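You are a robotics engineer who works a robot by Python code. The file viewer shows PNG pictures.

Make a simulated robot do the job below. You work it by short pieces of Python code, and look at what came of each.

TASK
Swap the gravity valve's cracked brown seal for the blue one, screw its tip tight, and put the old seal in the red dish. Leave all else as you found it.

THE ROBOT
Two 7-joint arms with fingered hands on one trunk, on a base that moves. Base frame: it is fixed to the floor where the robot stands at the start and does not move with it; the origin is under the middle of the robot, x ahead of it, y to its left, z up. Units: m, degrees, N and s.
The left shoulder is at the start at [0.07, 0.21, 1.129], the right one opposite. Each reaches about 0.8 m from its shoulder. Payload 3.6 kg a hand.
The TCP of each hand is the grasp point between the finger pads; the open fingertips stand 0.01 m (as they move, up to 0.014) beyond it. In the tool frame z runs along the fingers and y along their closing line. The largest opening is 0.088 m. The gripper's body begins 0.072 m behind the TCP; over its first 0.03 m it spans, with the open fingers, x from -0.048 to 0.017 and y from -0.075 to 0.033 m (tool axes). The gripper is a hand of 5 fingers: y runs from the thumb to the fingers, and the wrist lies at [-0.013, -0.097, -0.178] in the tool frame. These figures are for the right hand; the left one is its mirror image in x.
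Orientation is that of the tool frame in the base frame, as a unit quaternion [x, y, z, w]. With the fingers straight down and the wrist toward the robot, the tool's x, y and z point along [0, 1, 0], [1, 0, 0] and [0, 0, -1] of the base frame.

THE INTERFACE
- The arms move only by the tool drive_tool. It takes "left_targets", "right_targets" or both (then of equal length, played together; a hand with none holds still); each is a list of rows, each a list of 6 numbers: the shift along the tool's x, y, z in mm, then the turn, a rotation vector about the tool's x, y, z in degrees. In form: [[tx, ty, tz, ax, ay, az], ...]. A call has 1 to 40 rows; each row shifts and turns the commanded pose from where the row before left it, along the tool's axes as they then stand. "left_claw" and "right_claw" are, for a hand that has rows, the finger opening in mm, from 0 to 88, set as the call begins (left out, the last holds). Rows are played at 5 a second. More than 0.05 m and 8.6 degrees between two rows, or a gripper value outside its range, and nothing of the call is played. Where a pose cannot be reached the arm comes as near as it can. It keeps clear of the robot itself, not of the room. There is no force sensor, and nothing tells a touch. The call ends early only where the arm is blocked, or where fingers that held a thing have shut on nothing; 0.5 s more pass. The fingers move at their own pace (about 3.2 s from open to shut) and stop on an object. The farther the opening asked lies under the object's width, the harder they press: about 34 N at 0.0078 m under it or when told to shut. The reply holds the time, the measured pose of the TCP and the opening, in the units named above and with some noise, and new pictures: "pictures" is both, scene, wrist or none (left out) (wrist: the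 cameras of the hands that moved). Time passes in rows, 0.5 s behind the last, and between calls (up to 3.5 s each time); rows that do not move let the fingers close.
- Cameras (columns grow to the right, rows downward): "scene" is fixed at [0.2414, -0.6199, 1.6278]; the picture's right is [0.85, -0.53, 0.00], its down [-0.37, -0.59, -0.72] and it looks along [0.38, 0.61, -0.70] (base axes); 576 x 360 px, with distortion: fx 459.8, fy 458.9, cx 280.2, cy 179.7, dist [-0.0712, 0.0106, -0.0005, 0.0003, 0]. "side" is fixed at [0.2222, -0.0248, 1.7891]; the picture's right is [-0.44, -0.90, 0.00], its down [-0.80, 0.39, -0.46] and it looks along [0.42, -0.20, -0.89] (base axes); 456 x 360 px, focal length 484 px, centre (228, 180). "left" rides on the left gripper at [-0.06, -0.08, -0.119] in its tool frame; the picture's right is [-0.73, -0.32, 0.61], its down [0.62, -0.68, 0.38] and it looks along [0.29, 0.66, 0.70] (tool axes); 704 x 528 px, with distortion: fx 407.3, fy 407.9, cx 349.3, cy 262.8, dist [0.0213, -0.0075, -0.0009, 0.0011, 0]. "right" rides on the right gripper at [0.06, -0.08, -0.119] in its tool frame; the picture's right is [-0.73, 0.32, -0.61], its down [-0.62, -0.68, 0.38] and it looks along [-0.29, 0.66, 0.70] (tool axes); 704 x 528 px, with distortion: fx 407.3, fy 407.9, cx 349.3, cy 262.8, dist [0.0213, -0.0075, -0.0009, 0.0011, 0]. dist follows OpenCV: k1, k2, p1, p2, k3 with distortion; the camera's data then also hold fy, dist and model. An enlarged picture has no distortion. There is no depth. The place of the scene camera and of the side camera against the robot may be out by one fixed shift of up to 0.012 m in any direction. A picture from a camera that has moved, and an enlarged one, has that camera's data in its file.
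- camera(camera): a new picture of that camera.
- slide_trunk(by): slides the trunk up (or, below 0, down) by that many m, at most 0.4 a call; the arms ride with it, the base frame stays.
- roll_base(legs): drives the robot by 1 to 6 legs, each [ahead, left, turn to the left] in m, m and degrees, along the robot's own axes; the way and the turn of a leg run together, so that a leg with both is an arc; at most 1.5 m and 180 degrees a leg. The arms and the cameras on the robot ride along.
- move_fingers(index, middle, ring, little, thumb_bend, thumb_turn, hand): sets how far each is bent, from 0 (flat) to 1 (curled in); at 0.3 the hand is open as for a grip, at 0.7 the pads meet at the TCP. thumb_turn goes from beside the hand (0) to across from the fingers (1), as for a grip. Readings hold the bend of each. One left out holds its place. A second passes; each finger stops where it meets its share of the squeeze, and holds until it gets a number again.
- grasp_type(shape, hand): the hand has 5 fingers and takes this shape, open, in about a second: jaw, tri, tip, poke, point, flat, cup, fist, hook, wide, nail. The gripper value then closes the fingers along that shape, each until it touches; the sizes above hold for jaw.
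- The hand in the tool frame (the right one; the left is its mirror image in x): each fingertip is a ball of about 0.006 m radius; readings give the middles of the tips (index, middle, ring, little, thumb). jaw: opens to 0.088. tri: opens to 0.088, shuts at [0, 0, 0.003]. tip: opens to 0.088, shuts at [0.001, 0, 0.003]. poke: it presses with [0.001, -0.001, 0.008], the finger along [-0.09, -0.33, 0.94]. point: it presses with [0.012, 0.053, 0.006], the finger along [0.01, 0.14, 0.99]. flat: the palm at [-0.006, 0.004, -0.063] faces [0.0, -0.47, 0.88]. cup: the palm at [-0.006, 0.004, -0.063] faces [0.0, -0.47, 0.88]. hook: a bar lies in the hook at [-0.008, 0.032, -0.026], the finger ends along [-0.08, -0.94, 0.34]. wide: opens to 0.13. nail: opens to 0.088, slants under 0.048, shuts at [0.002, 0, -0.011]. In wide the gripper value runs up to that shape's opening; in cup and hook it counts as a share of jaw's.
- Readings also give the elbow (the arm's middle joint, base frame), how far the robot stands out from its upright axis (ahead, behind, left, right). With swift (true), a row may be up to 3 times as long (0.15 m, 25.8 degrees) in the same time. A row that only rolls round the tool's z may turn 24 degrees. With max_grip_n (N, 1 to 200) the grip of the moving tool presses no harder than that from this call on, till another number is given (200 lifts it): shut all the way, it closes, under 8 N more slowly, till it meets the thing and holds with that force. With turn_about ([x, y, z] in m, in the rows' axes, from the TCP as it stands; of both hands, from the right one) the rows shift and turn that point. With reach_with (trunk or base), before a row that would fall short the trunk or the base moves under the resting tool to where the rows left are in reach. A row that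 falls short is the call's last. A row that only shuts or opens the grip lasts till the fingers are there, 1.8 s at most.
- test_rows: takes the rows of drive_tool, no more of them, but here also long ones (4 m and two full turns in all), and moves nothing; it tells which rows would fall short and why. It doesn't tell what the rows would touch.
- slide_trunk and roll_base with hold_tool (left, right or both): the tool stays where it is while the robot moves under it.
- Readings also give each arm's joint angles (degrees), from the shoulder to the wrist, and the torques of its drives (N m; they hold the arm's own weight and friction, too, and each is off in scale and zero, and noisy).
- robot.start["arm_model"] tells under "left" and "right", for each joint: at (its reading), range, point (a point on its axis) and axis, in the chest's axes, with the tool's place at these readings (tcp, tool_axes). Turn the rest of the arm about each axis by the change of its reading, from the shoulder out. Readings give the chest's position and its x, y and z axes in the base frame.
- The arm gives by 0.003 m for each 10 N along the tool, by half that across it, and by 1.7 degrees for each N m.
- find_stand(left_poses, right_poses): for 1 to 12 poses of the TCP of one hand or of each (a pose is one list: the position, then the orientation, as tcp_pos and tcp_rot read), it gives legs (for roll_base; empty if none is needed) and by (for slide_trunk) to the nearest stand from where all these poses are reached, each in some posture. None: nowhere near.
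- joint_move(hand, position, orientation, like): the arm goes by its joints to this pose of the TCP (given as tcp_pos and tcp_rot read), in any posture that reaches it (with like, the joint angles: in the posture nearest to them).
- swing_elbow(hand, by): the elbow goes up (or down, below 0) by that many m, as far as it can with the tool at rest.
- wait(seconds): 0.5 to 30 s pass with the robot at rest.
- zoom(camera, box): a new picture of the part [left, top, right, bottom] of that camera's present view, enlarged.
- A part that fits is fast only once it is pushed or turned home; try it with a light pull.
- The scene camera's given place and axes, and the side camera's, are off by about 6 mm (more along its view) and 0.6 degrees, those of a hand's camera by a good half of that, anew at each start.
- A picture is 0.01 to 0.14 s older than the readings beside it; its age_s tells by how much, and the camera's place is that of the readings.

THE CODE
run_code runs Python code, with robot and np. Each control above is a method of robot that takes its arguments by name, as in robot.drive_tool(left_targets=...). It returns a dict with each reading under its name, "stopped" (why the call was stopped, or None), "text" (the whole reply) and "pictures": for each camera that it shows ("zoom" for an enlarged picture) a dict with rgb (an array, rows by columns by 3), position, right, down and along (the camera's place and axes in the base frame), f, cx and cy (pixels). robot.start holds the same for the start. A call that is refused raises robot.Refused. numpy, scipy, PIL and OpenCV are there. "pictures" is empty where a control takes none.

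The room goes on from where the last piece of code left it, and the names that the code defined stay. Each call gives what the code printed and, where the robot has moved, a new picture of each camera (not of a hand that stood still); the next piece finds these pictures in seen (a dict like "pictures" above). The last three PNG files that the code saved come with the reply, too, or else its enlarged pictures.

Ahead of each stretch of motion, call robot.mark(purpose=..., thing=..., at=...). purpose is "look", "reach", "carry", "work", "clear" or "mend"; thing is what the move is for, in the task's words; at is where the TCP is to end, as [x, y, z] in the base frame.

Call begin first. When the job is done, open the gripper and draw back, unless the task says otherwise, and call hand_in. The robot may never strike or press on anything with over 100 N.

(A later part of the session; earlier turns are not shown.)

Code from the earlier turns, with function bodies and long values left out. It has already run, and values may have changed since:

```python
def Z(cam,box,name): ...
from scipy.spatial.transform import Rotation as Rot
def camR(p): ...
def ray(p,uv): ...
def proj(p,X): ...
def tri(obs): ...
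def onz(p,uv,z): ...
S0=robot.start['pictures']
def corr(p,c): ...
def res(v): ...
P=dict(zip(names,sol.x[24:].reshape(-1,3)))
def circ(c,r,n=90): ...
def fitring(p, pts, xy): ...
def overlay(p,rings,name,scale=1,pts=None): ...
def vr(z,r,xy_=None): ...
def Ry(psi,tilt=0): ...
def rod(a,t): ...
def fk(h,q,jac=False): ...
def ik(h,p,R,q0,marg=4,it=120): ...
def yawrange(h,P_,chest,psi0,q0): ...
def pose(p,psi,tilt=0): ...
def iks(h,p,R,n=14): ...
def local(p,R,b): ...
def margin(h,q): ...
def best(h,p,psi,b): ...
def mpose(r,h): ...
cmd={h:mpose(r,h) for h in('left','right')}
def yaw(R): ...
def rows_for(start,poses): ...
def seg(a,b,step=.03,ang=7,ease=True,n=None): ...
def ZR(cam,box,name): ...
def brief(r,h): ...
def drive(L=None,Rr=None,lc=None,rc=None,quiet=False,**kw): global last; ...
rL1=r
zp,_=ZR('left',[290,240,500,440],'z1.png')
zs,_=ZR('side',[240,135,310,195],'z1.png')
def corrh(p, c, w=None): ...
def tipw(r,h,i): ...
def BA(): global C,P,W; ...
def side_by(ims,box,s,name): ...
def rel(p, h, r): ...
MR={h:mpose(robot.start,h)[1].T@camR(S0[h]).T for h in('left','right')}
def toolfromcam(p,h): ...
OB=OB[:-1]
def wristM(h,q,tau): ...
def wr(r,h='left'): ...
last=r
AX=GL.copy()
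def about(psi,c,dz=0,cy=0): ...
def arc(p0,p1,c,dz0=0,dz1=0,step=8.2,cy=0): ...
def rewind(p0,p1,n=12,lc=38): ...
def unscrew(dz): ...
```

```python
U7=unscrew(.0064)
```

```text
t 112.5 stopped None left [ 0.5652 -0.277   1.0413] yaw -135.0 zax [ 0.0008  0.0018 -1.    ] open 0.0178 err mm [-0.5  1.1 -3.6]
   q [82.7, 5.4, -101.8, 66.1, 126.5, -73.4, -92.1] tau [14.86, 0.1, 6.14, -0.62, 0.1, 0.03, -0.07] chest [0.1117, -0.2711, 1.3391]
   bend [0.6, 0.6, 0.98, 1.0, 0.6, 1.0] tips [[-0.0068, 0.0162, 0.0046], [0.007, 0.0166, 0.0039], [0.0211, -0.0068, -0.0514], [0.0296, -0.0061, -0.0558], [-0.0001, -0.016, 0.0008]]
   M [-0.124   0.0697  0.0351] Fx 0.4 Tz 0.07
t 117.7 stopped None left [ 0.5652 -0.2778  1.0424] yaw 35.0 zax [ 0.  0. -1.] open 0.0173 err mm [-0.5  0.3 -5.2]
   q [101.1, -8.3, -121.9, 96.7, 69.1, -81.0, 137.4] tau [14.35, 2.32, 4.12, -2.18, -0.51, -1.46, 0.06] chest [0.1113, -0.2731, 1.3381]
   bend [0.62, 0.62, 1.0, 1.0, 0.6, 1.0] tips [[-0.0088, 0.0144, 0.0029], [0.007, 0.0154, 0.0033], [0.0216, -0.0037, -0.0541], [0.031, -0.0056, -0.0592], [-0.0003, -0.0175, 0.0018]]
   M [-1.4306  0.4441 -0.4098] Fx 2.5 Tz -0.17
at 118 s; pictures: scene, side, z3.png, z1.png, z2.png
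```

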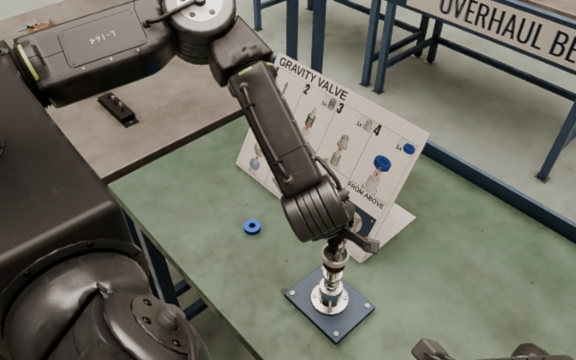

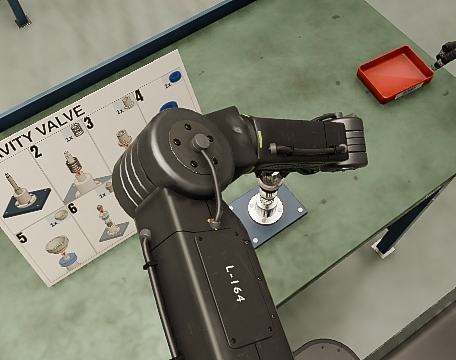

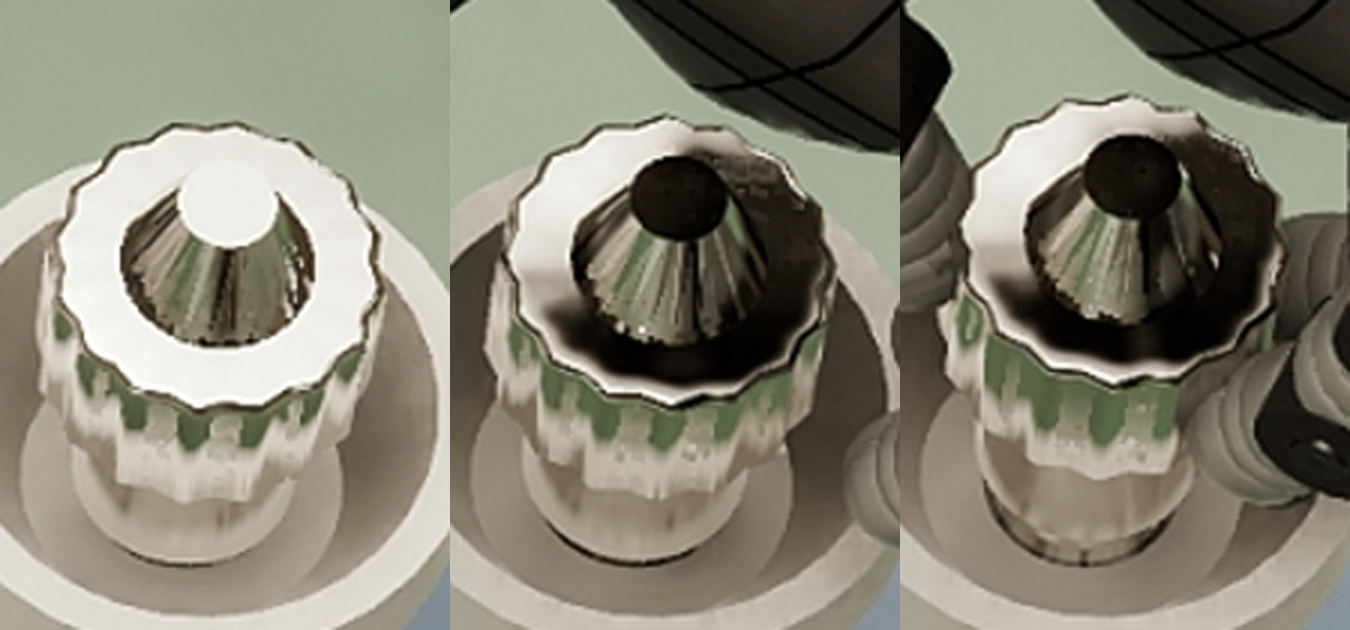

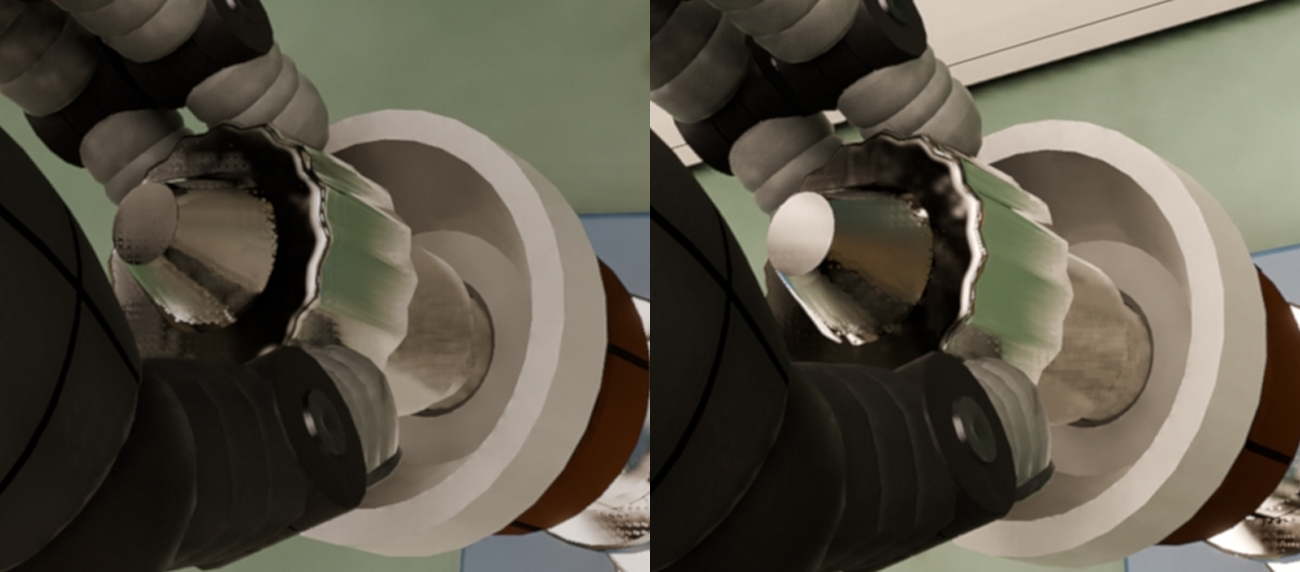

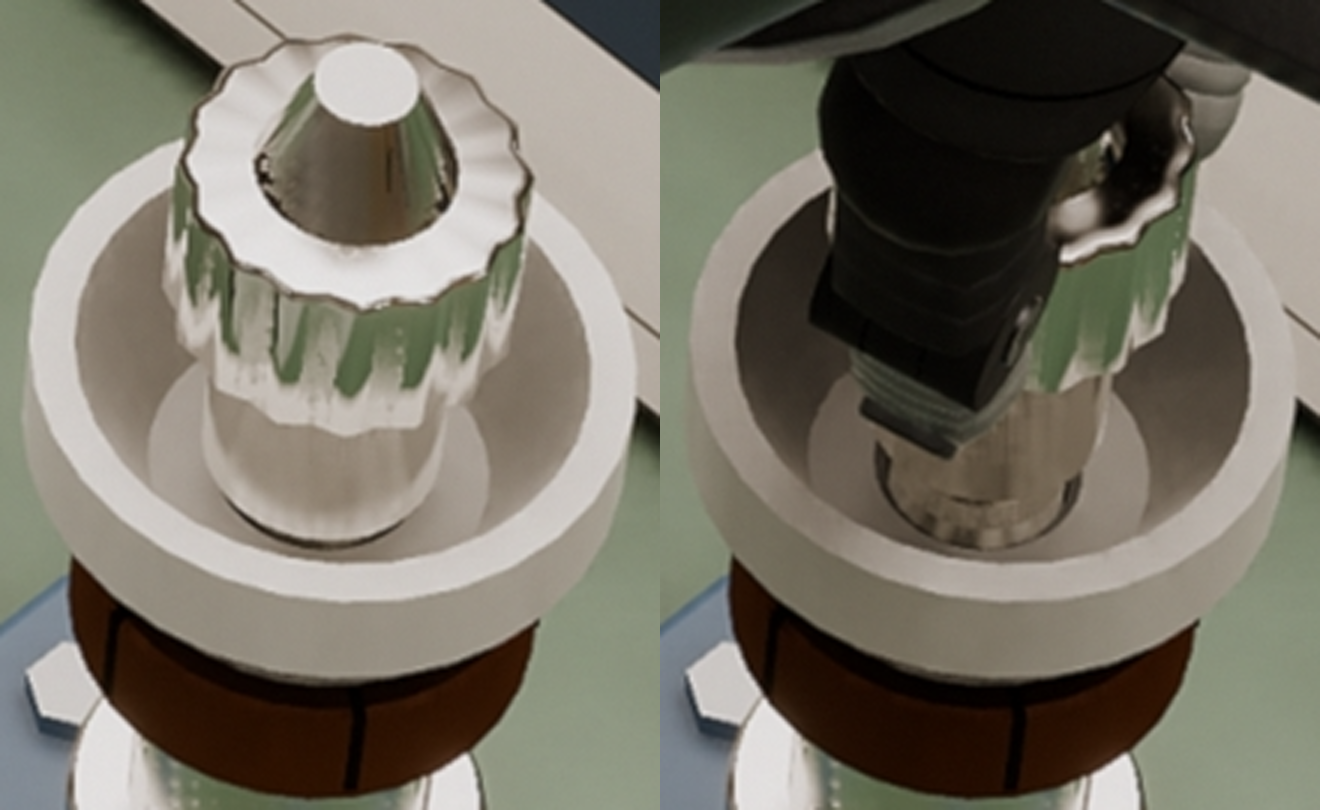

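```python
nstroke=7
for k in range(2):
    dz=cmd['left'][0][2]-AX[2]-.0008
    U=unscrew(dz);nstroke+=1
    M=wristM('left',last['left_joint angles'],last['left_joint torques'])
    rise=(U[1]['position'][2]-U[0]['position'][2])*1000
    print('stroke',nstroke,'camera rise',rise)
    if M[0]>-.9 or rise>2.0:break
```

```text
t 124.2 stopped None left [ 0.5641 -0.2769  1.0439] yaw -135.0 zax [-0.0011  0.0026 -1.    ] open 0.0179 err mm [-1.6  1.2 -2.9]
   q [83.3, 5.2, -102.4, 66.2, 127.3, -73.3, -92.2] tau [14.97, -0.69, 5.91, -0.6, 0.2, 0.01, 0.03] chest [0.1108, -0.2697, 1.3382]
   bend [0.61, 0.61, 0.98, 1.0, 0.61, 1.0] tips [[-0.0077, 0.0143, 0.0042], [0.0078, 0.0143, 0.0044], [0.0209, -0.0054, -0.0508], [0.0301, -0.0062, -0.0554], [0.0006, -0.0159, 0.002]]
   M [-0.1993 -0.0039 -0.0346] Fx -0.0 Tz -0.04
t 129.3 stopped None left [ 0.5648 -0.2779  1.0455] yaw 35.0 zax [ 0.  0. -1.] open 0.0169 err mm [-0.9  0.2 -4. ]
   q [101.7, -8.3, -122.0, 97.1, 69.6, -80.7, 137.4] tau [13.93, 2.2, 4.17, -1.75, -0.41, -1.41, 0.01] chest [0.1126, -0.2718, 1.3368]
   bend [0.62, 0.62, 1.0, 1.0, 0.6, 1.0] tips [[-0.0081, 0.0139, 0.0032], [0.0064, 0.0151, 0.0026], [0.0208, -0.004, -0.0552], [0.0304, -0.0043, -0.0592], [0.0018, -0.0187, 0.0025]]
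   M [-1.3201  0.5111 -0.3976] Fx 2.8 Tz -0.12
stroke 8 camera rise -0.6999999999999229
t 135.9 stopped None left [ 0.5644 -0.2778  1.0459] yaw -135.4 zax [-0.0034 -0.0029 -1.    ] open 0.0194 err mm [-1.3  0.3 -2.8]
   q [83.1, 5.4, -101.7, 66.3, 127.1, -73.8, -92.2] tau [15.28, -0.4, 6.25, -0.49, 0.19, 0.07, 0.01] chest [0.1111, -0.2694, 1.337]
   bend [0.61, 0.61, 0.99, 1.0, 0.59, 1.0] tips [[-0.0068, 0.0149, 0.0028], [0.007, 0.0155, 0.003], [0.0192, -0.0062, -0.0512], [0.0302, -0.0067, -0.0558], [0.0005, -0.0178, 0.002]]
   M [-0.1921  0.0558 -0.0546] Fx 0.3 Tz -0.02
t 141.0 stopped None left [ 0.5637 -0.2762  1.0454] yaw 34.8 zax [ 0.0027  0.0008 -1.    ] open 0.0192 err mm [-2.   1.9 -6. ]
   q [101.8, -8.1, -121.6, 97.4, 69.4, -81.1, 137.4] tau [12.29, 1.05, 5.02, -1.81, -0.32, -0.68, 0.02] chest [0.1111, -0.2699, 1.3373]
   bend [0.62, 0.61, 1.0, 1.0, 0.59, 1.0] tips [[-0.0084, 0.0151, 0.003], [0.0075, 0.0148, 0.0027], [0.0209, -0.0039, -0.0548], [0.0304, -0.0047, -0.0589], [-0.0013, -0.0172, 0.0021]]
   M [-0.7219  0.1634 -0.1481] Fx 0.9 Tz -0.06
stroke 9 camera rise 1.5999999999998238
at 141 s; pictures: scene, left, side, z3.png, z1.png, z2.png
```

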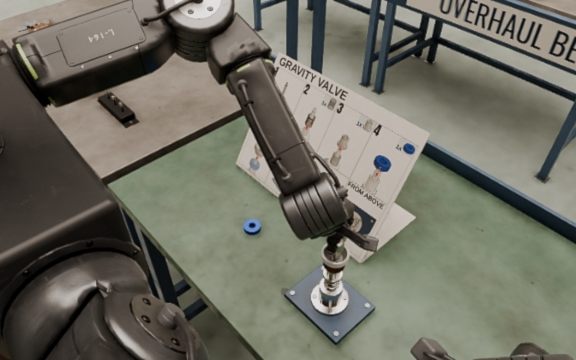

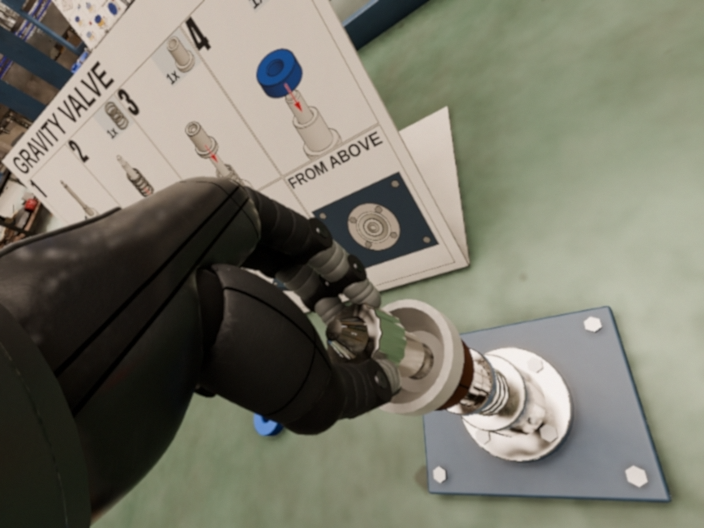

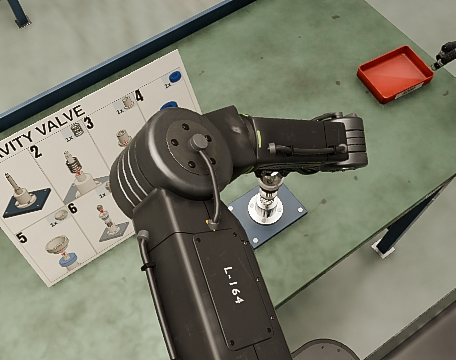

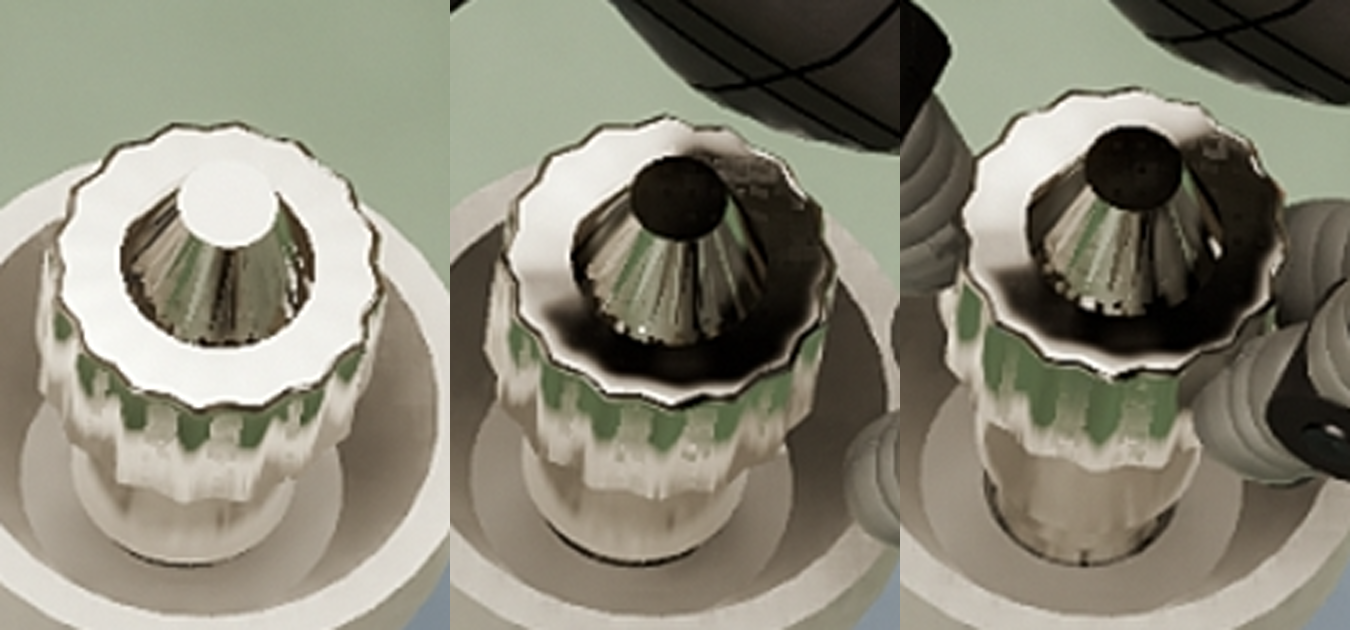

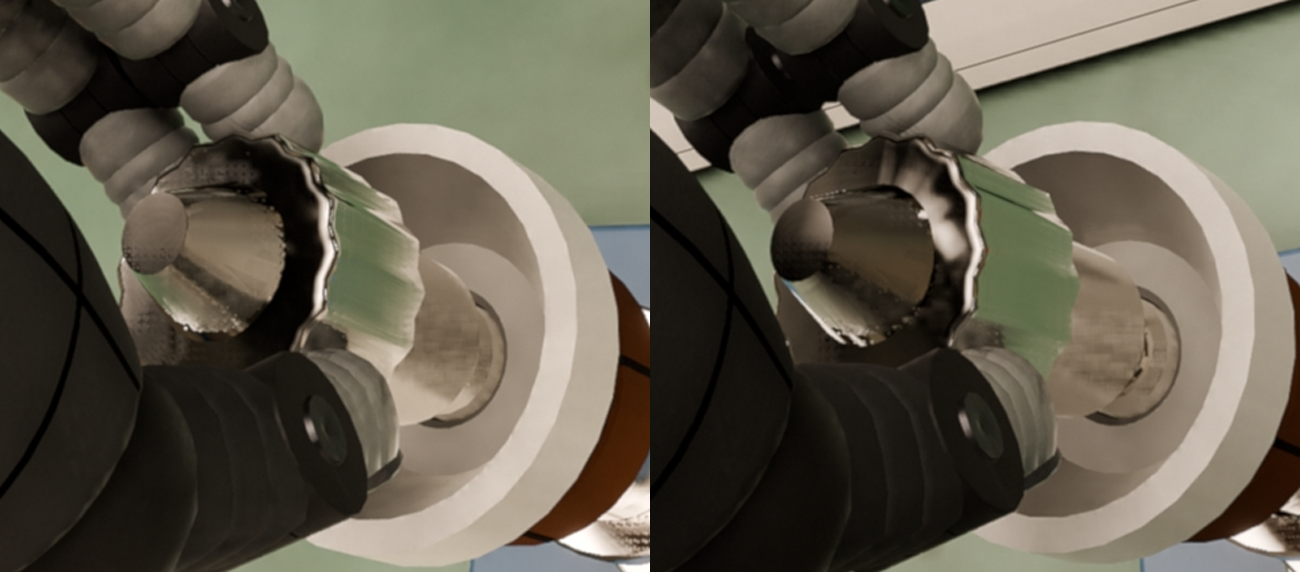

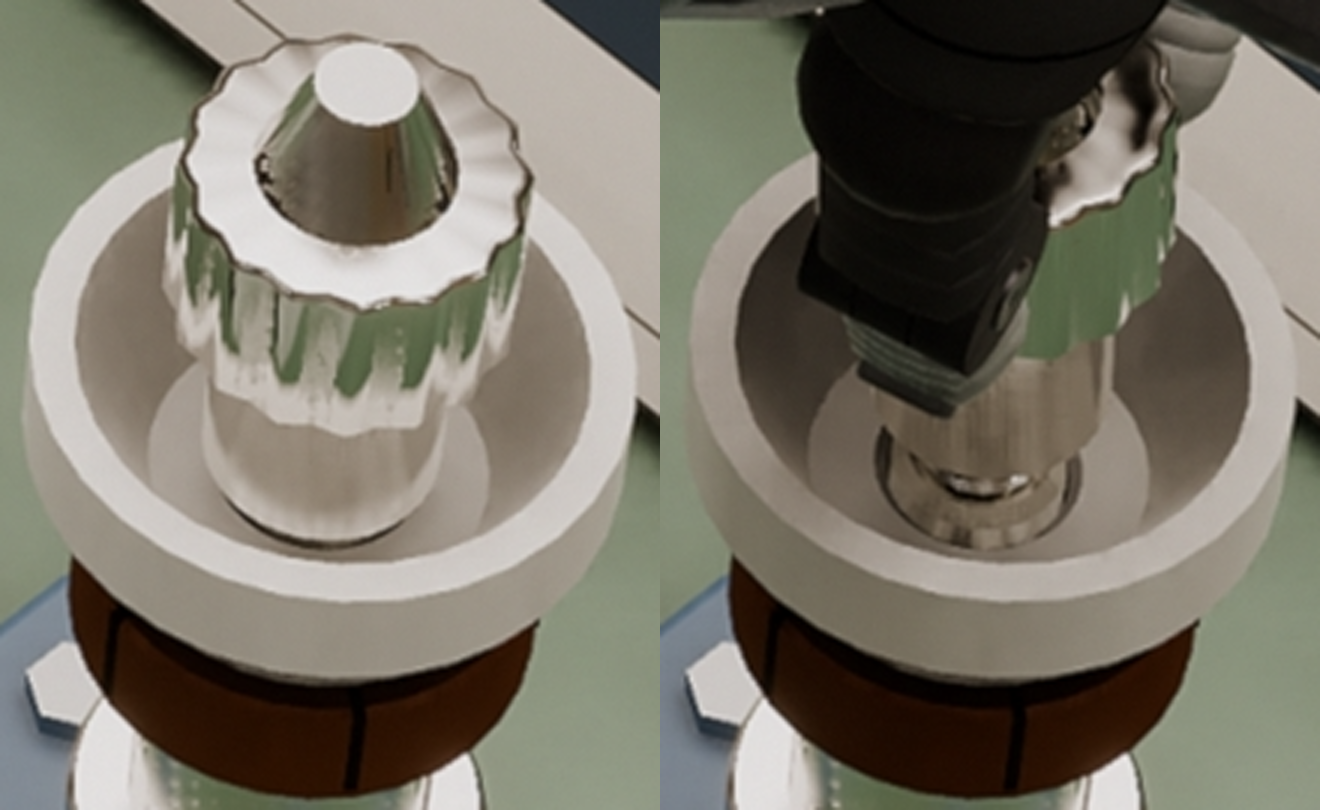

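```python
FREE_L=(cmd['left'][0].copy(),cmd['left'][1].copy());rFree=last;UF=U
PARK=np.array([.46,.11,1.11])
robot.mark(purpose='carry',thing="gravity valve's tip",at=PARK.tolist())
r=drive(L=seg(cmd['left'],(cmd['left'][0]+[0,0,.035],cmd['left'][1]),n=5));wr(r);rLift=r
zt1,_=ZR('left',[290,240,470,420],'z1.png')
zt2,_=ZR('scene',[305,212,365,282],'z2.png')
ps_=[([.564,-.276,1.07],Ry(40)),([.564,-.276,.998],Ry(40)),([.564,-.276,1.06],Ry(40)),([.55,-.42,1.02],Ry(40)),([.55,-.42,.878],Ry(40)),([.55,-.42,1.02],Ry(40)),([.564,-.276,1.06],Ry(40)),([.74,-.71,.95],Ry(-20)),([.74,-.71,.872],Ry(-20)),([.72,-.68,.96],Ry(-15)),([.47,-.3,1.07],Ry(30)),([.533,-.034,.95],Ry(50)),([.533,-.034,.87],Ry(50))]
ps_=[(np.array(p),R) for p,R in ps_]
print(robot.test_rows(right_targets=rows_for(cmd['right'],ps_),left_targets=rows_for(cmd['left'],[(PARK,Ry(20))]*len(ps_)))['text'])
```

```text
t 142.4 stopped None left [ 0.5657 -0.2757  1.0818] yaw 34.8 zax [ 0.0009  0.0018 -1.    ] open 0.0192 err mm [ 0.   2.4 -4.6]
   q [107.5, -7.5, -120.1, 99.4, 74.2, -80.8, 136.0] tau [12.39, 2.21, 5.39, -1.25, -0.39, -0.42, 0.05] chest [0.1111, -0.2697, 1.3374]
   bend [0.62, 0.61, 1.0, 1.0, 0.59, 1.0] tips [[-0.0078, 0.0135, 0.0028], [0.0075, 0.0148, 0.0027], [0.022, -0.0037, -0.0552], [0.0304, -0.0047, -0.0589], [-0.0008, -0.0167, 0.0021]]
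   M [-0.5822 -0.0287 -0.041 ] Fx -0.2 Tz -0.06
right hand would fall short: row 11 (row 11: joint 4, 6 at its end (1 is at the shoulder); short by 0.047 m and 4.0 degrees; another posture of the arm reaches the last pose; with reach_with the robot looks for a place from which the rows are in reach)
left fingertips at the last pose, as now bent (base frame): [[0.477, 0.109, 1.102], [0.473, 0.124, 1.102], [0.451, 0.131, 1.16], [0.445, 0.14, 1.164], [0.445, 0.106, 1.103]]
right fingertips at the last pose, as now bent (base frame): [[0.559, 0.009, 0.869], [0.57, 0.0, 0.868], [0.581, -0.009, 0.871], [0.59, -0.019, 0.887], [0.499, -0.071, 0.87]]
at 142 s; pictures: scene, left, side, z1.png, z2.png
```

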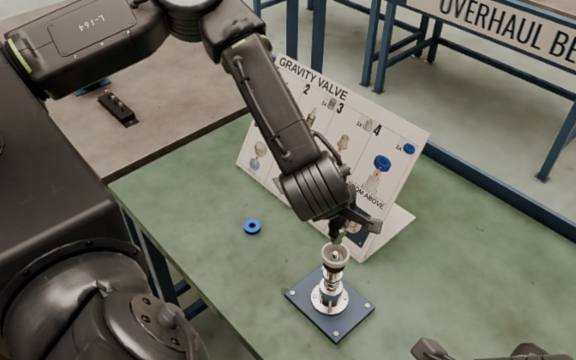

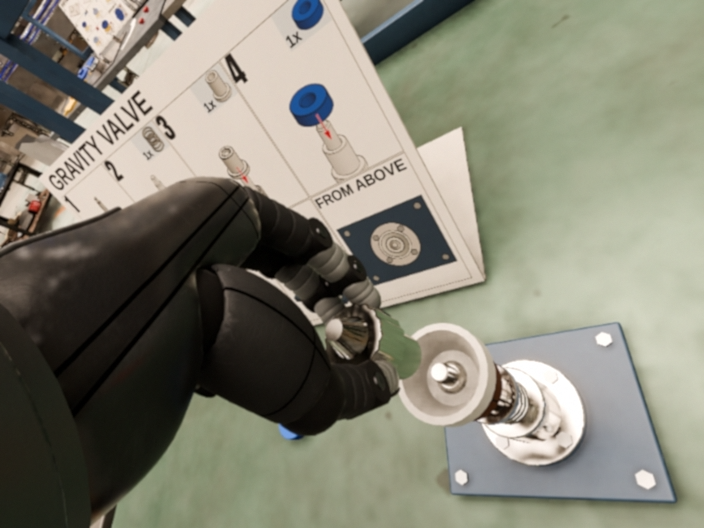

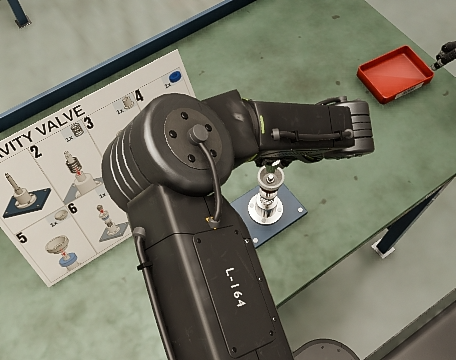

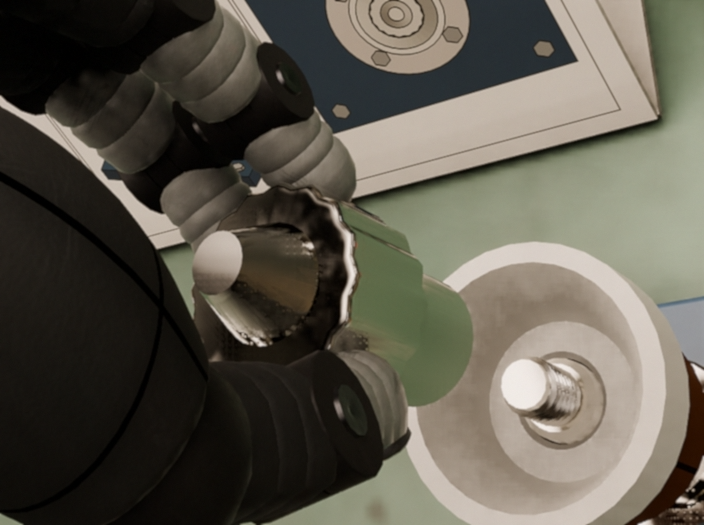

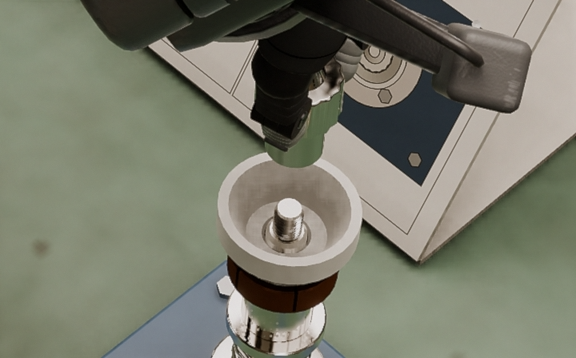

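```python
robot.mark(purpose='reach',thing="valve's white cup",at=[.5637,-.276,1.019])
r=robot.grasp_type(shape='tri',hand='right');brief(r,'right')
cmd['right']=(np.mean([mpose(x,'right')[0] for x in(r,rLift,rFree)],0),Rot.from_matrix([mpose(x,'right')[1] for x in(r,rLift,rFree)]).mean().as_matrix())
Lp=seg(cmd['left'],(PARK,Ry(20)),step=.04)
Rp=[cmd['right']]*3+seg(cmd['right'],(np.array([.5637,-.276,1.058]),Ry(40)),step=.035)
r=drive(L=Lp,Rr=Rp,rc=66);rR1=r
zr1,_=ZR('right',[190,230,420,450],'z1.png')
zr2,_=ZR('right',[20,290,300,528],'z2.png')
zr3,_=ZR('side',[235,140,315,215],'z3.png')
```

```text
t 143.3 stopped None right [ 0.5267 -0.6017  1.1477] yaw 8.3 zax [-0.0015  0.0013 -1.    ] open 0.0866 err mm [-1.5  1.5  0.8]
   q [35.7, 116.6, -51.8, 136.7, 68.1, -35.2, 45.3] tau [2.09, 8.39, 4.91, -0.75, -0.15, 0.37, 0.03] chest [0.1111, -0.2697, 1.3374]
   bend [0.31, 0.3, 0.91, 0.92, 0.3, 0.97] tips [[0.0071, 0.0488, 0.0018], [-0.0077, 0.0501, 0.0032], [-0.0212, -0.0059, -0.0405], [-0.031, -0.0077, -0.0471], [-0.0004, -0.0499, 0.0008]]
t 148.2 stopped None left [0.4626 0.1121 1.1046] yaw 20.0 zax [ 0.0033 -0.0023 -1.    ] open 0.0194 err mm [ 2.6  2.1 -5.4]
   q [122.6, 90.5, -135.7, 139.3, 44.2, -66.3, 71.8] tau [4.21, -5.62, 5.94, 1.06, -0.58, 0.19, 0.05] chest [0.1104, -0.2667, 1.3389]
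   bend [0.63, 0.62, 1.0, 1.0, 0.59, 1.0] tips [[-0.0069, 0.0152, 0.003], [0.0085, 0.0144, 0.0034], [0.022, -0.0037, -0.0552], [0.0304, -0.0047, -0.0589], [-0.0008, -0.0167, 0.0021]]
t 148.2 stopped None right [ 0.5632 -0.2754  1.0583] yaw 39.7 zax [-0.0045 -0.0001 -1.    ] open 0.0679 err mm [-0.5  0.6  0.3]
   q [51.8, 44.2, -67.9, 125.2, 39.7, -72.3, 43.8] tau [9.57, 2.4, 5.28, 2.61, -0.22, 0.42, 0.02] chest [0.1104, -0.2667, 1.3389]
   bend [0.4, 0.4, 0.95, 0.96, 0.38, 0.99] tips [[0.0066, 0.0384, 0.0033], [-0.0072, 0.0389, 0.003], [-0.0206, -0.0061, -0.0467], [-0.0308, -0.007, -0.0525], [0.0006, -0.04, 0.0028]]
at 148 s; pictures: scene, right, left, side, z1.png, z2.png, z3.png
```

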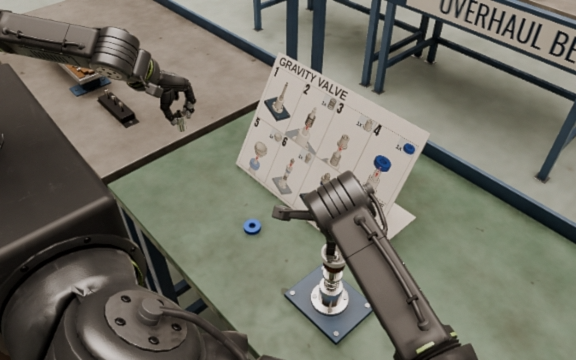

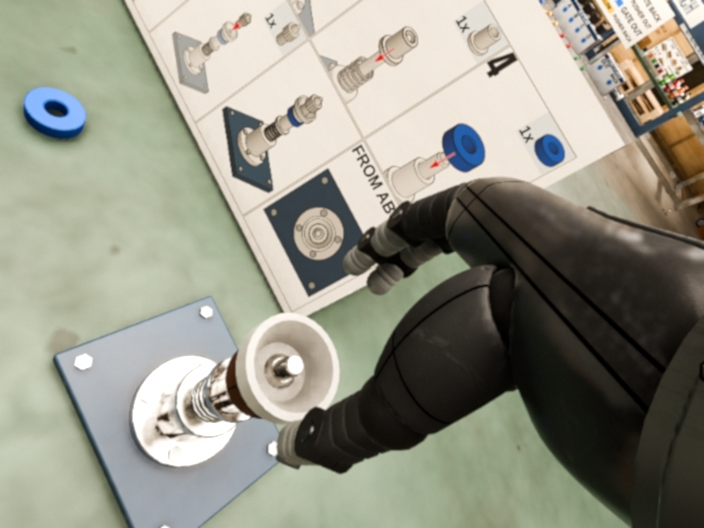

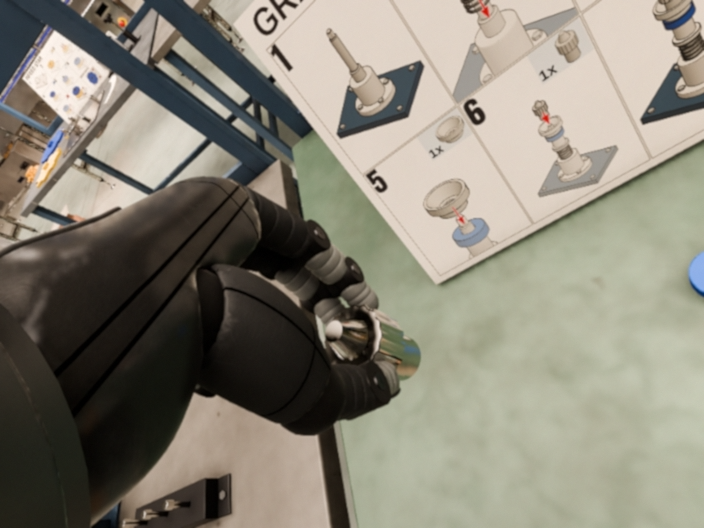

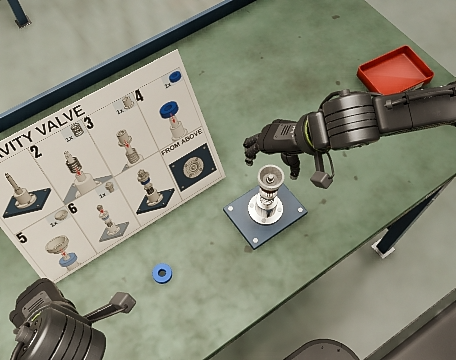

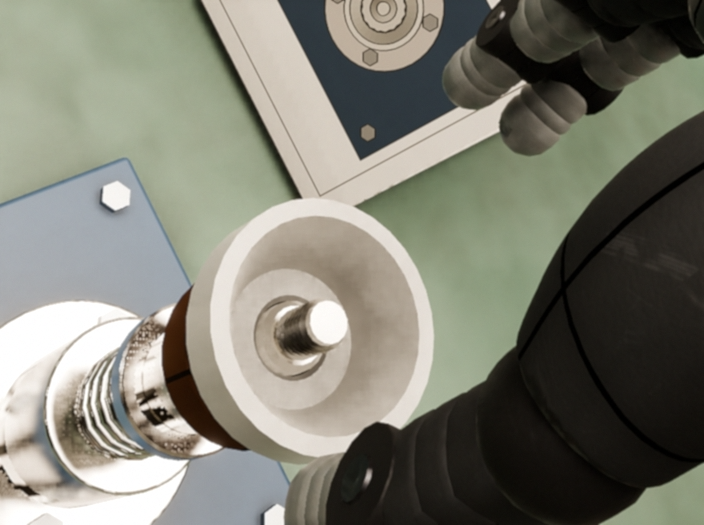

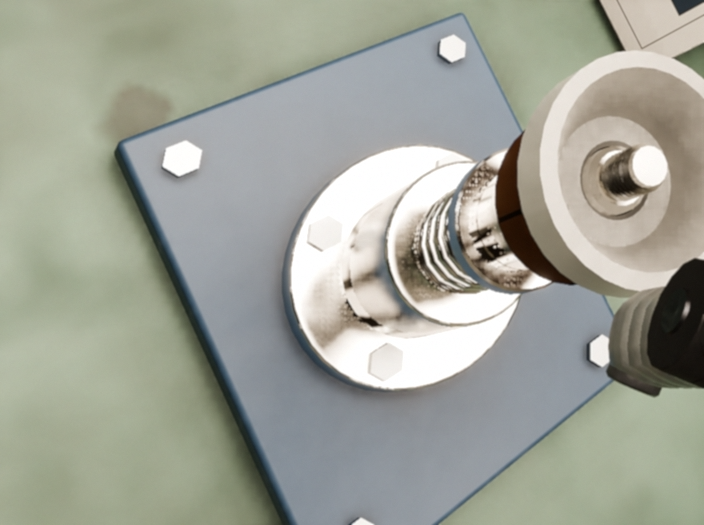

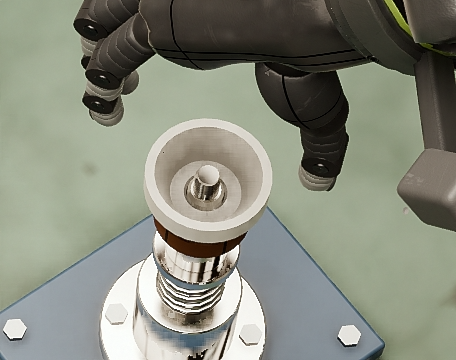

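```python
zr4,_=ZR('right',[10,72,100,152],'z1.png')
zr5,_=ZR('right',[240,320,330,410],'z2.png')
P['stem']=P['tip']-[0,0,.036]
OB+=[('stem','right','right1',zr1,(326.5,323)),('stem','side',None,zr3,(209,175)),('stem','left','left5',zt1,(524,384)),('stem','scene',None,zt2,(289,208)),('bb','left','left5',zt1,(544,48)),
('NL','right','right1',zr2,(182,158)),('FL','right','right1',zr2,(452,48)),('bb','right','right1',zr1,(368,132.5))]
MR['right']=Rot.from_matrix([mpose(r_,'right')[1].T@camR(z_).T for z_,r_ in((zr1,rR1),(S0['right'],robot.start))]+[np.diag([-1,1,1])@MR['left']@np.diag([-1,1,1])]*4).mean().as_matrix()
def tipc(z,r,h,i):
    p,R=toolfromcam(z,h);return p+R@np.array(r[h+'_fingertips'][i])
FT=[('left',None,zp,(242,95),tipc(zp,rL1,'left',0)),('left',None,zp,(182,151),tipc(zp,rL1,'left',1)),
    ('side','left2',zs,(123,136),tipc(zp,rL1,'left',4)),('side','left2',zs,(303,228),tipc(zp,rL1,'left',0)),
    ('right',None,zr1,(474,78),tipc(zr1,rR1,'right',0)),('right',None,zr1,(530,125),tipc(zr1,rR1,'right',1)),
    ('side','right1',zr3,(107,109),tipc(zr1,rR1,'right',0)),('side','right1',zr3,(316,174),tipc(zr1,rR1,'right',4))]
BA()
p,R=toolfromcam(zr1,'right');print(p,yaw(R),R[:,2]);d=P['stem']-p-W['right1'][:3];print('stem rel',d,R.T@d)
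xy=P['stem'][:2];zs_=P['stem'][2]
overlay(corrh(zr5,C['right'],W['right1']),[vr(zs_,.0037),vr(1.0083,.0068),vr(1.0083,.008),vr(1.0212,.0235)],'z2.png',1.5)
```

```text
cost 20.166785861015594
scene [  1.1  -2.6 -16.2] [ 0.62 -0.14  0.22]
side [-0.2 -6.9  3.9] [-0.1   0.04 -0.13]
right [-0.8 -0.1 -2. ] [ 0.11  0.07 -0.04]
left [-2.  -0.6 -1.3] [-0.23  0.22  0.22]
left0 [ 0.8 -1.4  0.2] [-0.04  0.01  0.02]
left1 [ 0.  -0.4 -0.5] [ 0.01  0.01 -0.02]
left2 [-0.3  0.3 -0.5] [ 0.03 -0.03 -0.  ]
left3 [-0.3 -0.   0.1] [ 0. -0.  0.]
left4 [0.9 0.1 0.6] [ 0.01  0.   -0.03]
left5 [-0.4  0.4  0. ] [-0.    0.07 -0.  ]
right0 [ 1.   0.9 -1.1] [-0.03 -0.02  0.03]
right1 [-0.4 -0.   0.2] [ 0.03  0.01 -0.02]
{'tip': array([ 0.5638, -0.2762,  1.0547]), 'NL': array([ 0.512 , -0.2268,  0.8766]), 'FL': array([ 0.5961, -0.2122,  0.8767]), 'NR': array([ 0.5316, -0.3402,  0.8767]), 'FR': array([ 0.6157, -0.3258,  0.8767]), 'seal': array([ 0.5329, -0.0336,  0.8721]), 'bb': array([ 0.686 , -0.2138,  0.8976]), 'stem': array([ 0.5637, -0.2762,  1.0204])}
ft res [-0.2  0.7  0.3 -0.3 -1.4 -1.1  1.3 -0.3  0.3  0.7 -0.1 -0.5  0.3  0.1 -0.4 -0.1]
sd tip [0.0004 0.0004 0.0007]
[ 0.5638 -0.2743  1.058 ] 39.791773789366445 [-0.0042 -0.0028 -1.    ]
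stem rel [ 0.0004 -0.0018 -0.0378] [-0.0017 -0.0007  0.0378]
at 148 s; pictures: z1.png, z2.png
```

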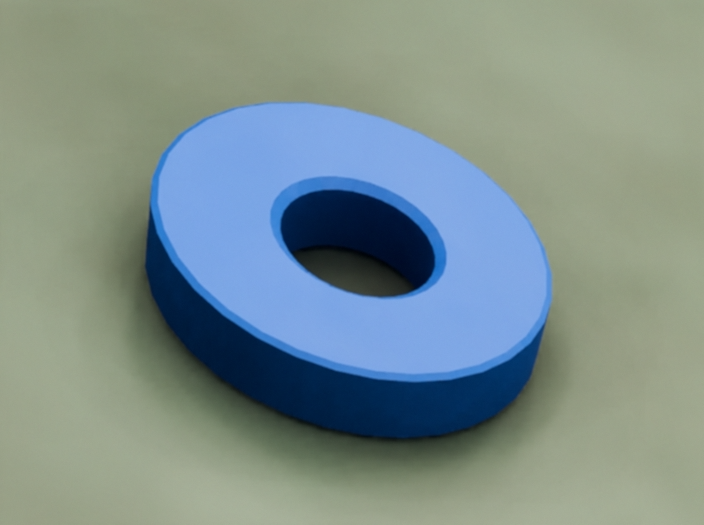

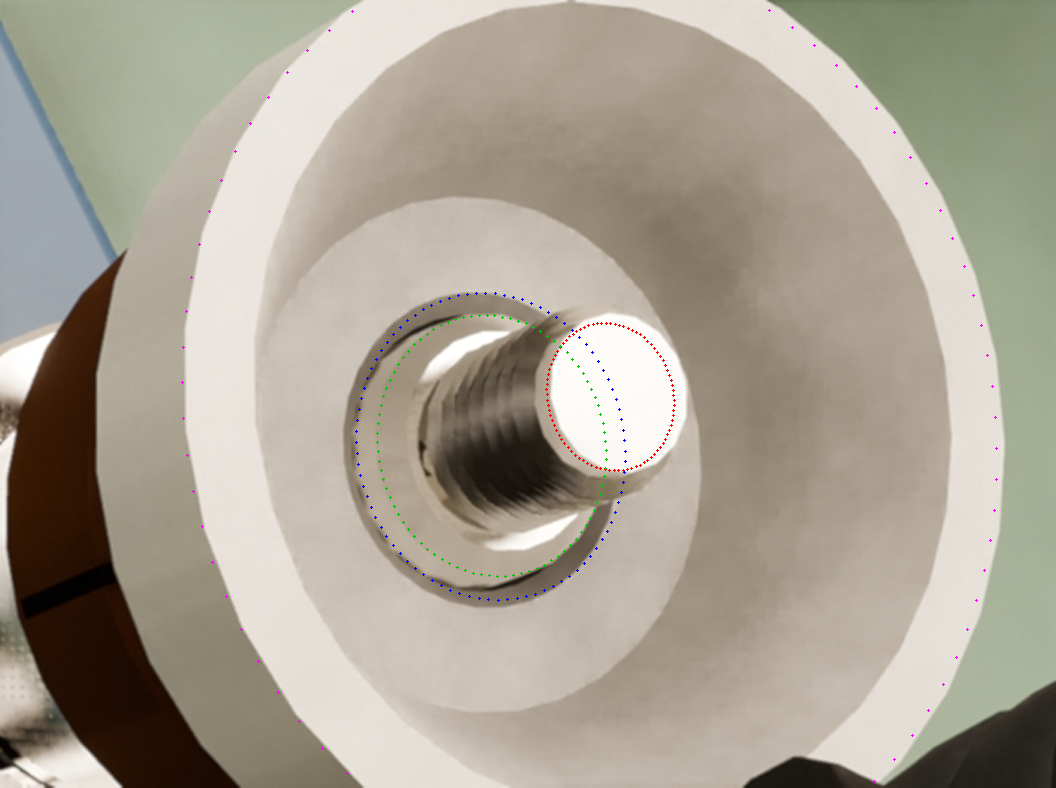

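```python
GR=np.array([.5642,-.2775,1.0193])
robot.mark(purpose='reach',thing="valve's white cup",at=GR.tolist())
mid=(GR+[0,0,.022],Ry(40))
r=drive(Rr=seg(cmd['right'],mid,n=2,ease=False)+seg(mid,(GR,Ry(40)),n=3,ease=False),rc=62)
zc0,_=ZR('right',[230,240,430,440],'z1.png')
r=drive(Rr=[cmd['right']],rc=0,max_grip_n=10);wr(r,'right');rCup=r
zc1,_=ZR('right',[230,240,430,440],'z2.png')
zc2,_=ZR('side',[240,145,305,205],'z3.png')
```

```text
t 149.6 stopped None right [ 0.5635 -0.277   1.0201] yaw 39.8 zax [-0.0045 -0.0001 -1.    ] open 0.0618 err mm [-0.7  0.5  0.8]
   q [47.6, 43.9, -69.8, 122.1, 34.8, -67.7, 43.3] tau [8.93, 2.69, 5.09, 2.93, -0.32, 0.48, 0.07] chest [0.1104, -0.2667, 1.3389]
   bend [0.42, 0.42, 0.95, 0.96, 0.42, 0.99] tips [[0.0069, 0.0365, 0.0025], [-0.0064, 0.0367, 0.0031], [-0.0205, -0.0053, -0.0461], [-0.0313, -0.0074, -0.0512], [0.0004, -0.0377, 0.0034]]
t 151.4 stopped None right [ 0.5637 -0.2769  1.02  ] yaw 39.7 zax [-0.0045 -0.0001 -1.    ] open 0.0399 err mm [-0.5  0.6  0.7]
   q [47.6, 43.9, -69.8, 122.1, 34.8, -67.7, 43.3] tau [9.42, 1.99, 5.05, 3.24, -0.23, 0.34, 0.03] chest [0.1105, -0.2664, 1.3389]
   bend [0.52, 0.52, 0.99, 1.0, 0.51, 1.0] tips [[0.007, 0.0248, 0.0031], [-0.007, 0.0259, 0.0029], [-0.0214, -0.0059, -0.0514], [-0.0296, -0.0062, -0.0552], [-0.0002, -0.0281, 0.0026]]
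   M [-0.4264  0.0526 -0.0021] Fx 0.3 Tz 0.03
at 151 s; pictures: scene, right, side, z1.png, z2.png, z3.png
```

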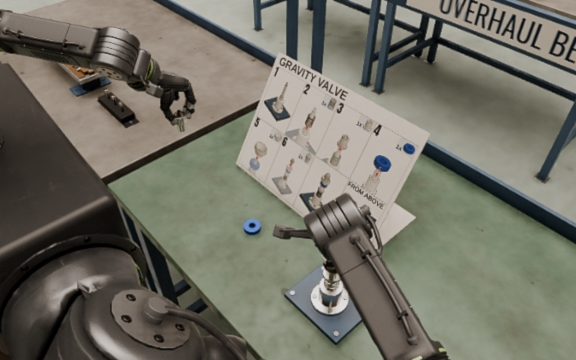

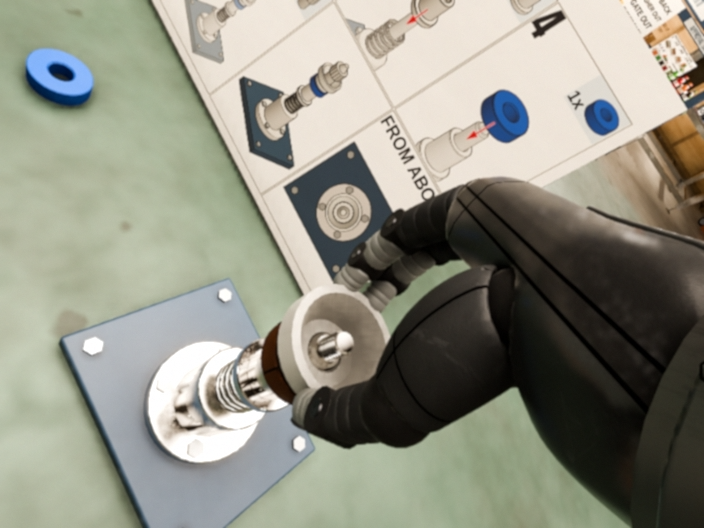

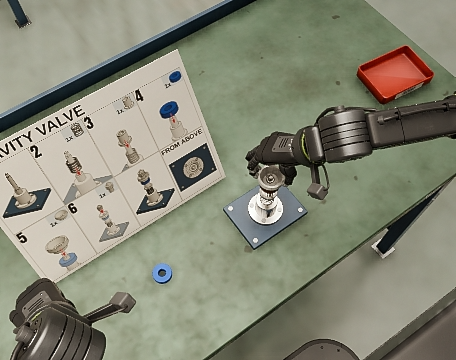

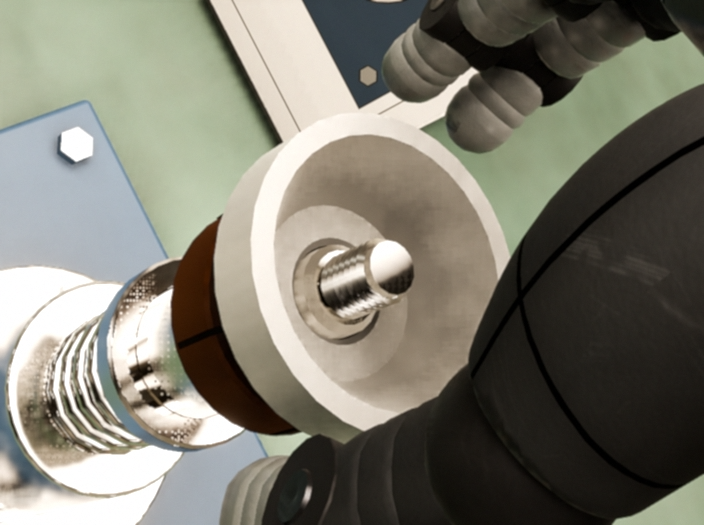

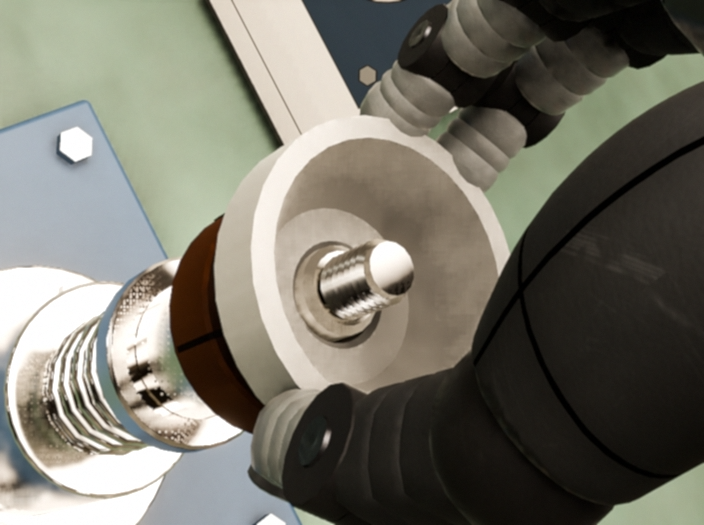

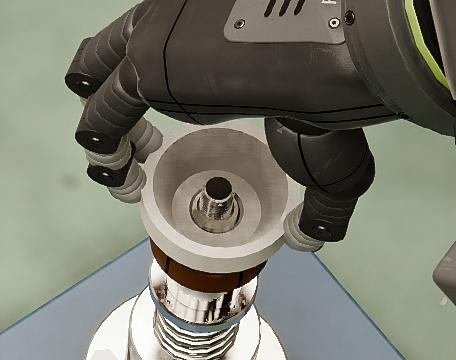

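```python
OB+=[('seal','right','right1',zr4,(358,237)),('stem','right','right2',zc1,(392.5,266.5)),('FL','right','right2',zc1,(75.5,144.5)),('bb','right','right2',zc1,(368,75))]
BA()
from scipy.interpolate import splprep,splev
def flow(start,pts,R1,step=.025,rad=.025,ang=7.5,t0=0,t1=1):
    # polyline with rounded corners, eased in and out
    Ps=[np.array(start[0],float)]+[np.array(p,float) for p in pts];D=[Ps[0]]
    for i in range(1,len(Ps)-1):
        a,b,c=Ps[i-1],Ps[i],Ps[i+1];ri=rad[i-1] if np.iterable(rad) else rad
        ra=min(ri,np.linalg.norm(b-a)*(.5 if i>1 else .9));rc=min(ri*2,np.linalg.norm(c-b)*.5)
        s=b+(a-b)/np.linalg.norm(a-b)*ra;e=b+(c-b)/np.linalg.norm(c-b)*min(rc,ri if i==len(Ps)-2 else rc)
        D+=[(1-t)**2*s+2*t*(1-t)*b+t*t*e for t in np.linspace(0,1,12)]
    D=np.array(D+[Ps[-1]]);L=np.r_[0,np.cumsum(np.linalg.norm(np.diff(D,axis=0),axis=1))]
    rv=Rot.from_matrix(start[1].T@R1).as_rotvec()
    n=int(np.ceil(1.45*max(L[-1]/step,np.degrees(np.linalg.norm(rv))/ang/(t1-t0))));t=np.arange(1,n+1)/n;t=.15*t+.85*(3*t*t-2*t**3)
    return [(np.array([np.interp(s*L[-1],L,D[:,k]) for k in range(3)]),start[1]@Rot.from_rotvec(rv*np.clip((s-t0)/(t1-t0),0,1)).as_matrix()) for s in t]
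ZT=P['seal'][2]-.012;print('table',ZT)
CUP=np.array([.56,-.425,GR[2]-(1.001-ZT)])
robot.mark(purpose='carry',thing="valve's white cup",at=CUP.tolist())
path=flow(cmd['right'],[GR+[0,0,.045],[CUP[0],CUP[1],GR[2]+.035],CUP+[0,0,.008]],Ry(40),step=.03,rad=[.018,.06])
r=drive(Rr=path);wr(r,'right')
zc3,_=ZR('right',[230,240,430,440],'z2.png')
```

```text
cost 22.745839541612995
scene [  1.5  -1.9 -17. ] [ 0.68 -0.16  0.23]
side [-0.3 -6.6  4.5] [-0.08  0.05 -0.15]
right [-0.9 -0.  -2.1] [0.17 0.11 0.04]
left [-2.  -0.5 -1.3] [-0.2   0.22  0.23]
left0 [ 0.9 -1.5  0.1] [-0.06 -0.    0.03]
left1 [ 0.1 -0.5 -0.5] [ 0.01  0.01 -0.02]
left2 [-0.2  0.2 -0.5] [ 0.02 -0.04 -0.01]
left3 [-0.2 -0.1  0.1] [ 0. -0. -0.]
left4 [1.  0.  0.6] [ 0.01  0.01 -0.03]
left5 [-0.3  0.4  0. ] [-0.    0.06  0.  ]
right0 [ 0.9  0.7 -1.2] [-0.07  0.01  0.04]
right1 [-0.2 -0.2  0.2] [-0.06  0.01 -0.05]
right2 [-0.6  0.6 -0.1] [ 0.16 -0.02  0.03]
{'tip': array([ 0.5639, -0.2763,  1.0548]), 'NL': array([ 0.5121, -0.227 ,  0.877 ]), 'FL': array([ 0.5962, -0.2124,  0.877 ]), 'NR': array([ 0.5316, -0.3403,  0.877 ]), 'FR': array([ 0.6157, -0.3259,  0.877 ]), 'seal': array([ 0.5325, -0.034 ,  0.8733]), 'bb': array([ 0.6859, -0.214 ,  0.8982]), 'stem': array([ 0.5638, -0.2763,  1.0206])}
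ft res [-0.2  0.7  0.4 -0.2 -1.4 -1.1  1.3 -0.2  0.4  0.8 -0.1 -0.4  0.3 -0.1 -0.4 -0.2]
sd tip [0.0004 0.0004 0.0006]
table 0.8613489764725746
t 155.3 stopped None right [ 0.5592 -0.427   0.888 ] yaw 39.7 zax [-0.0045 -0.0001 -1.    ] open 0.0397 err mm [-0.8 -2.   0.4]
   q [29.9, 62.1, -70.3, 109.3, 31.7, -33.3, 32.4] tau [7.04, 6.02, 4.82, 2.95, -0.09, 0.54, 0.0] chest [0.1101, -0.2667, 1.3372]
   bend [0.53, 0.52, 1.0, 1.0, 0.51, 1.0] tips [[0.007, 0.0248, 0.0031], [-0.007, 0.0259, 0.0029], [-0.0209, -0.0044, -0.0551], [-0.0315, -0.0043, -0.0574], [-0.0002, -0.0281, 0.0026]]
   M [-0.5437  0.1206 -0.0909] Fx 0.7 Tz -0.03
at 155 s; pictures: scene, right, side, z2.png
```

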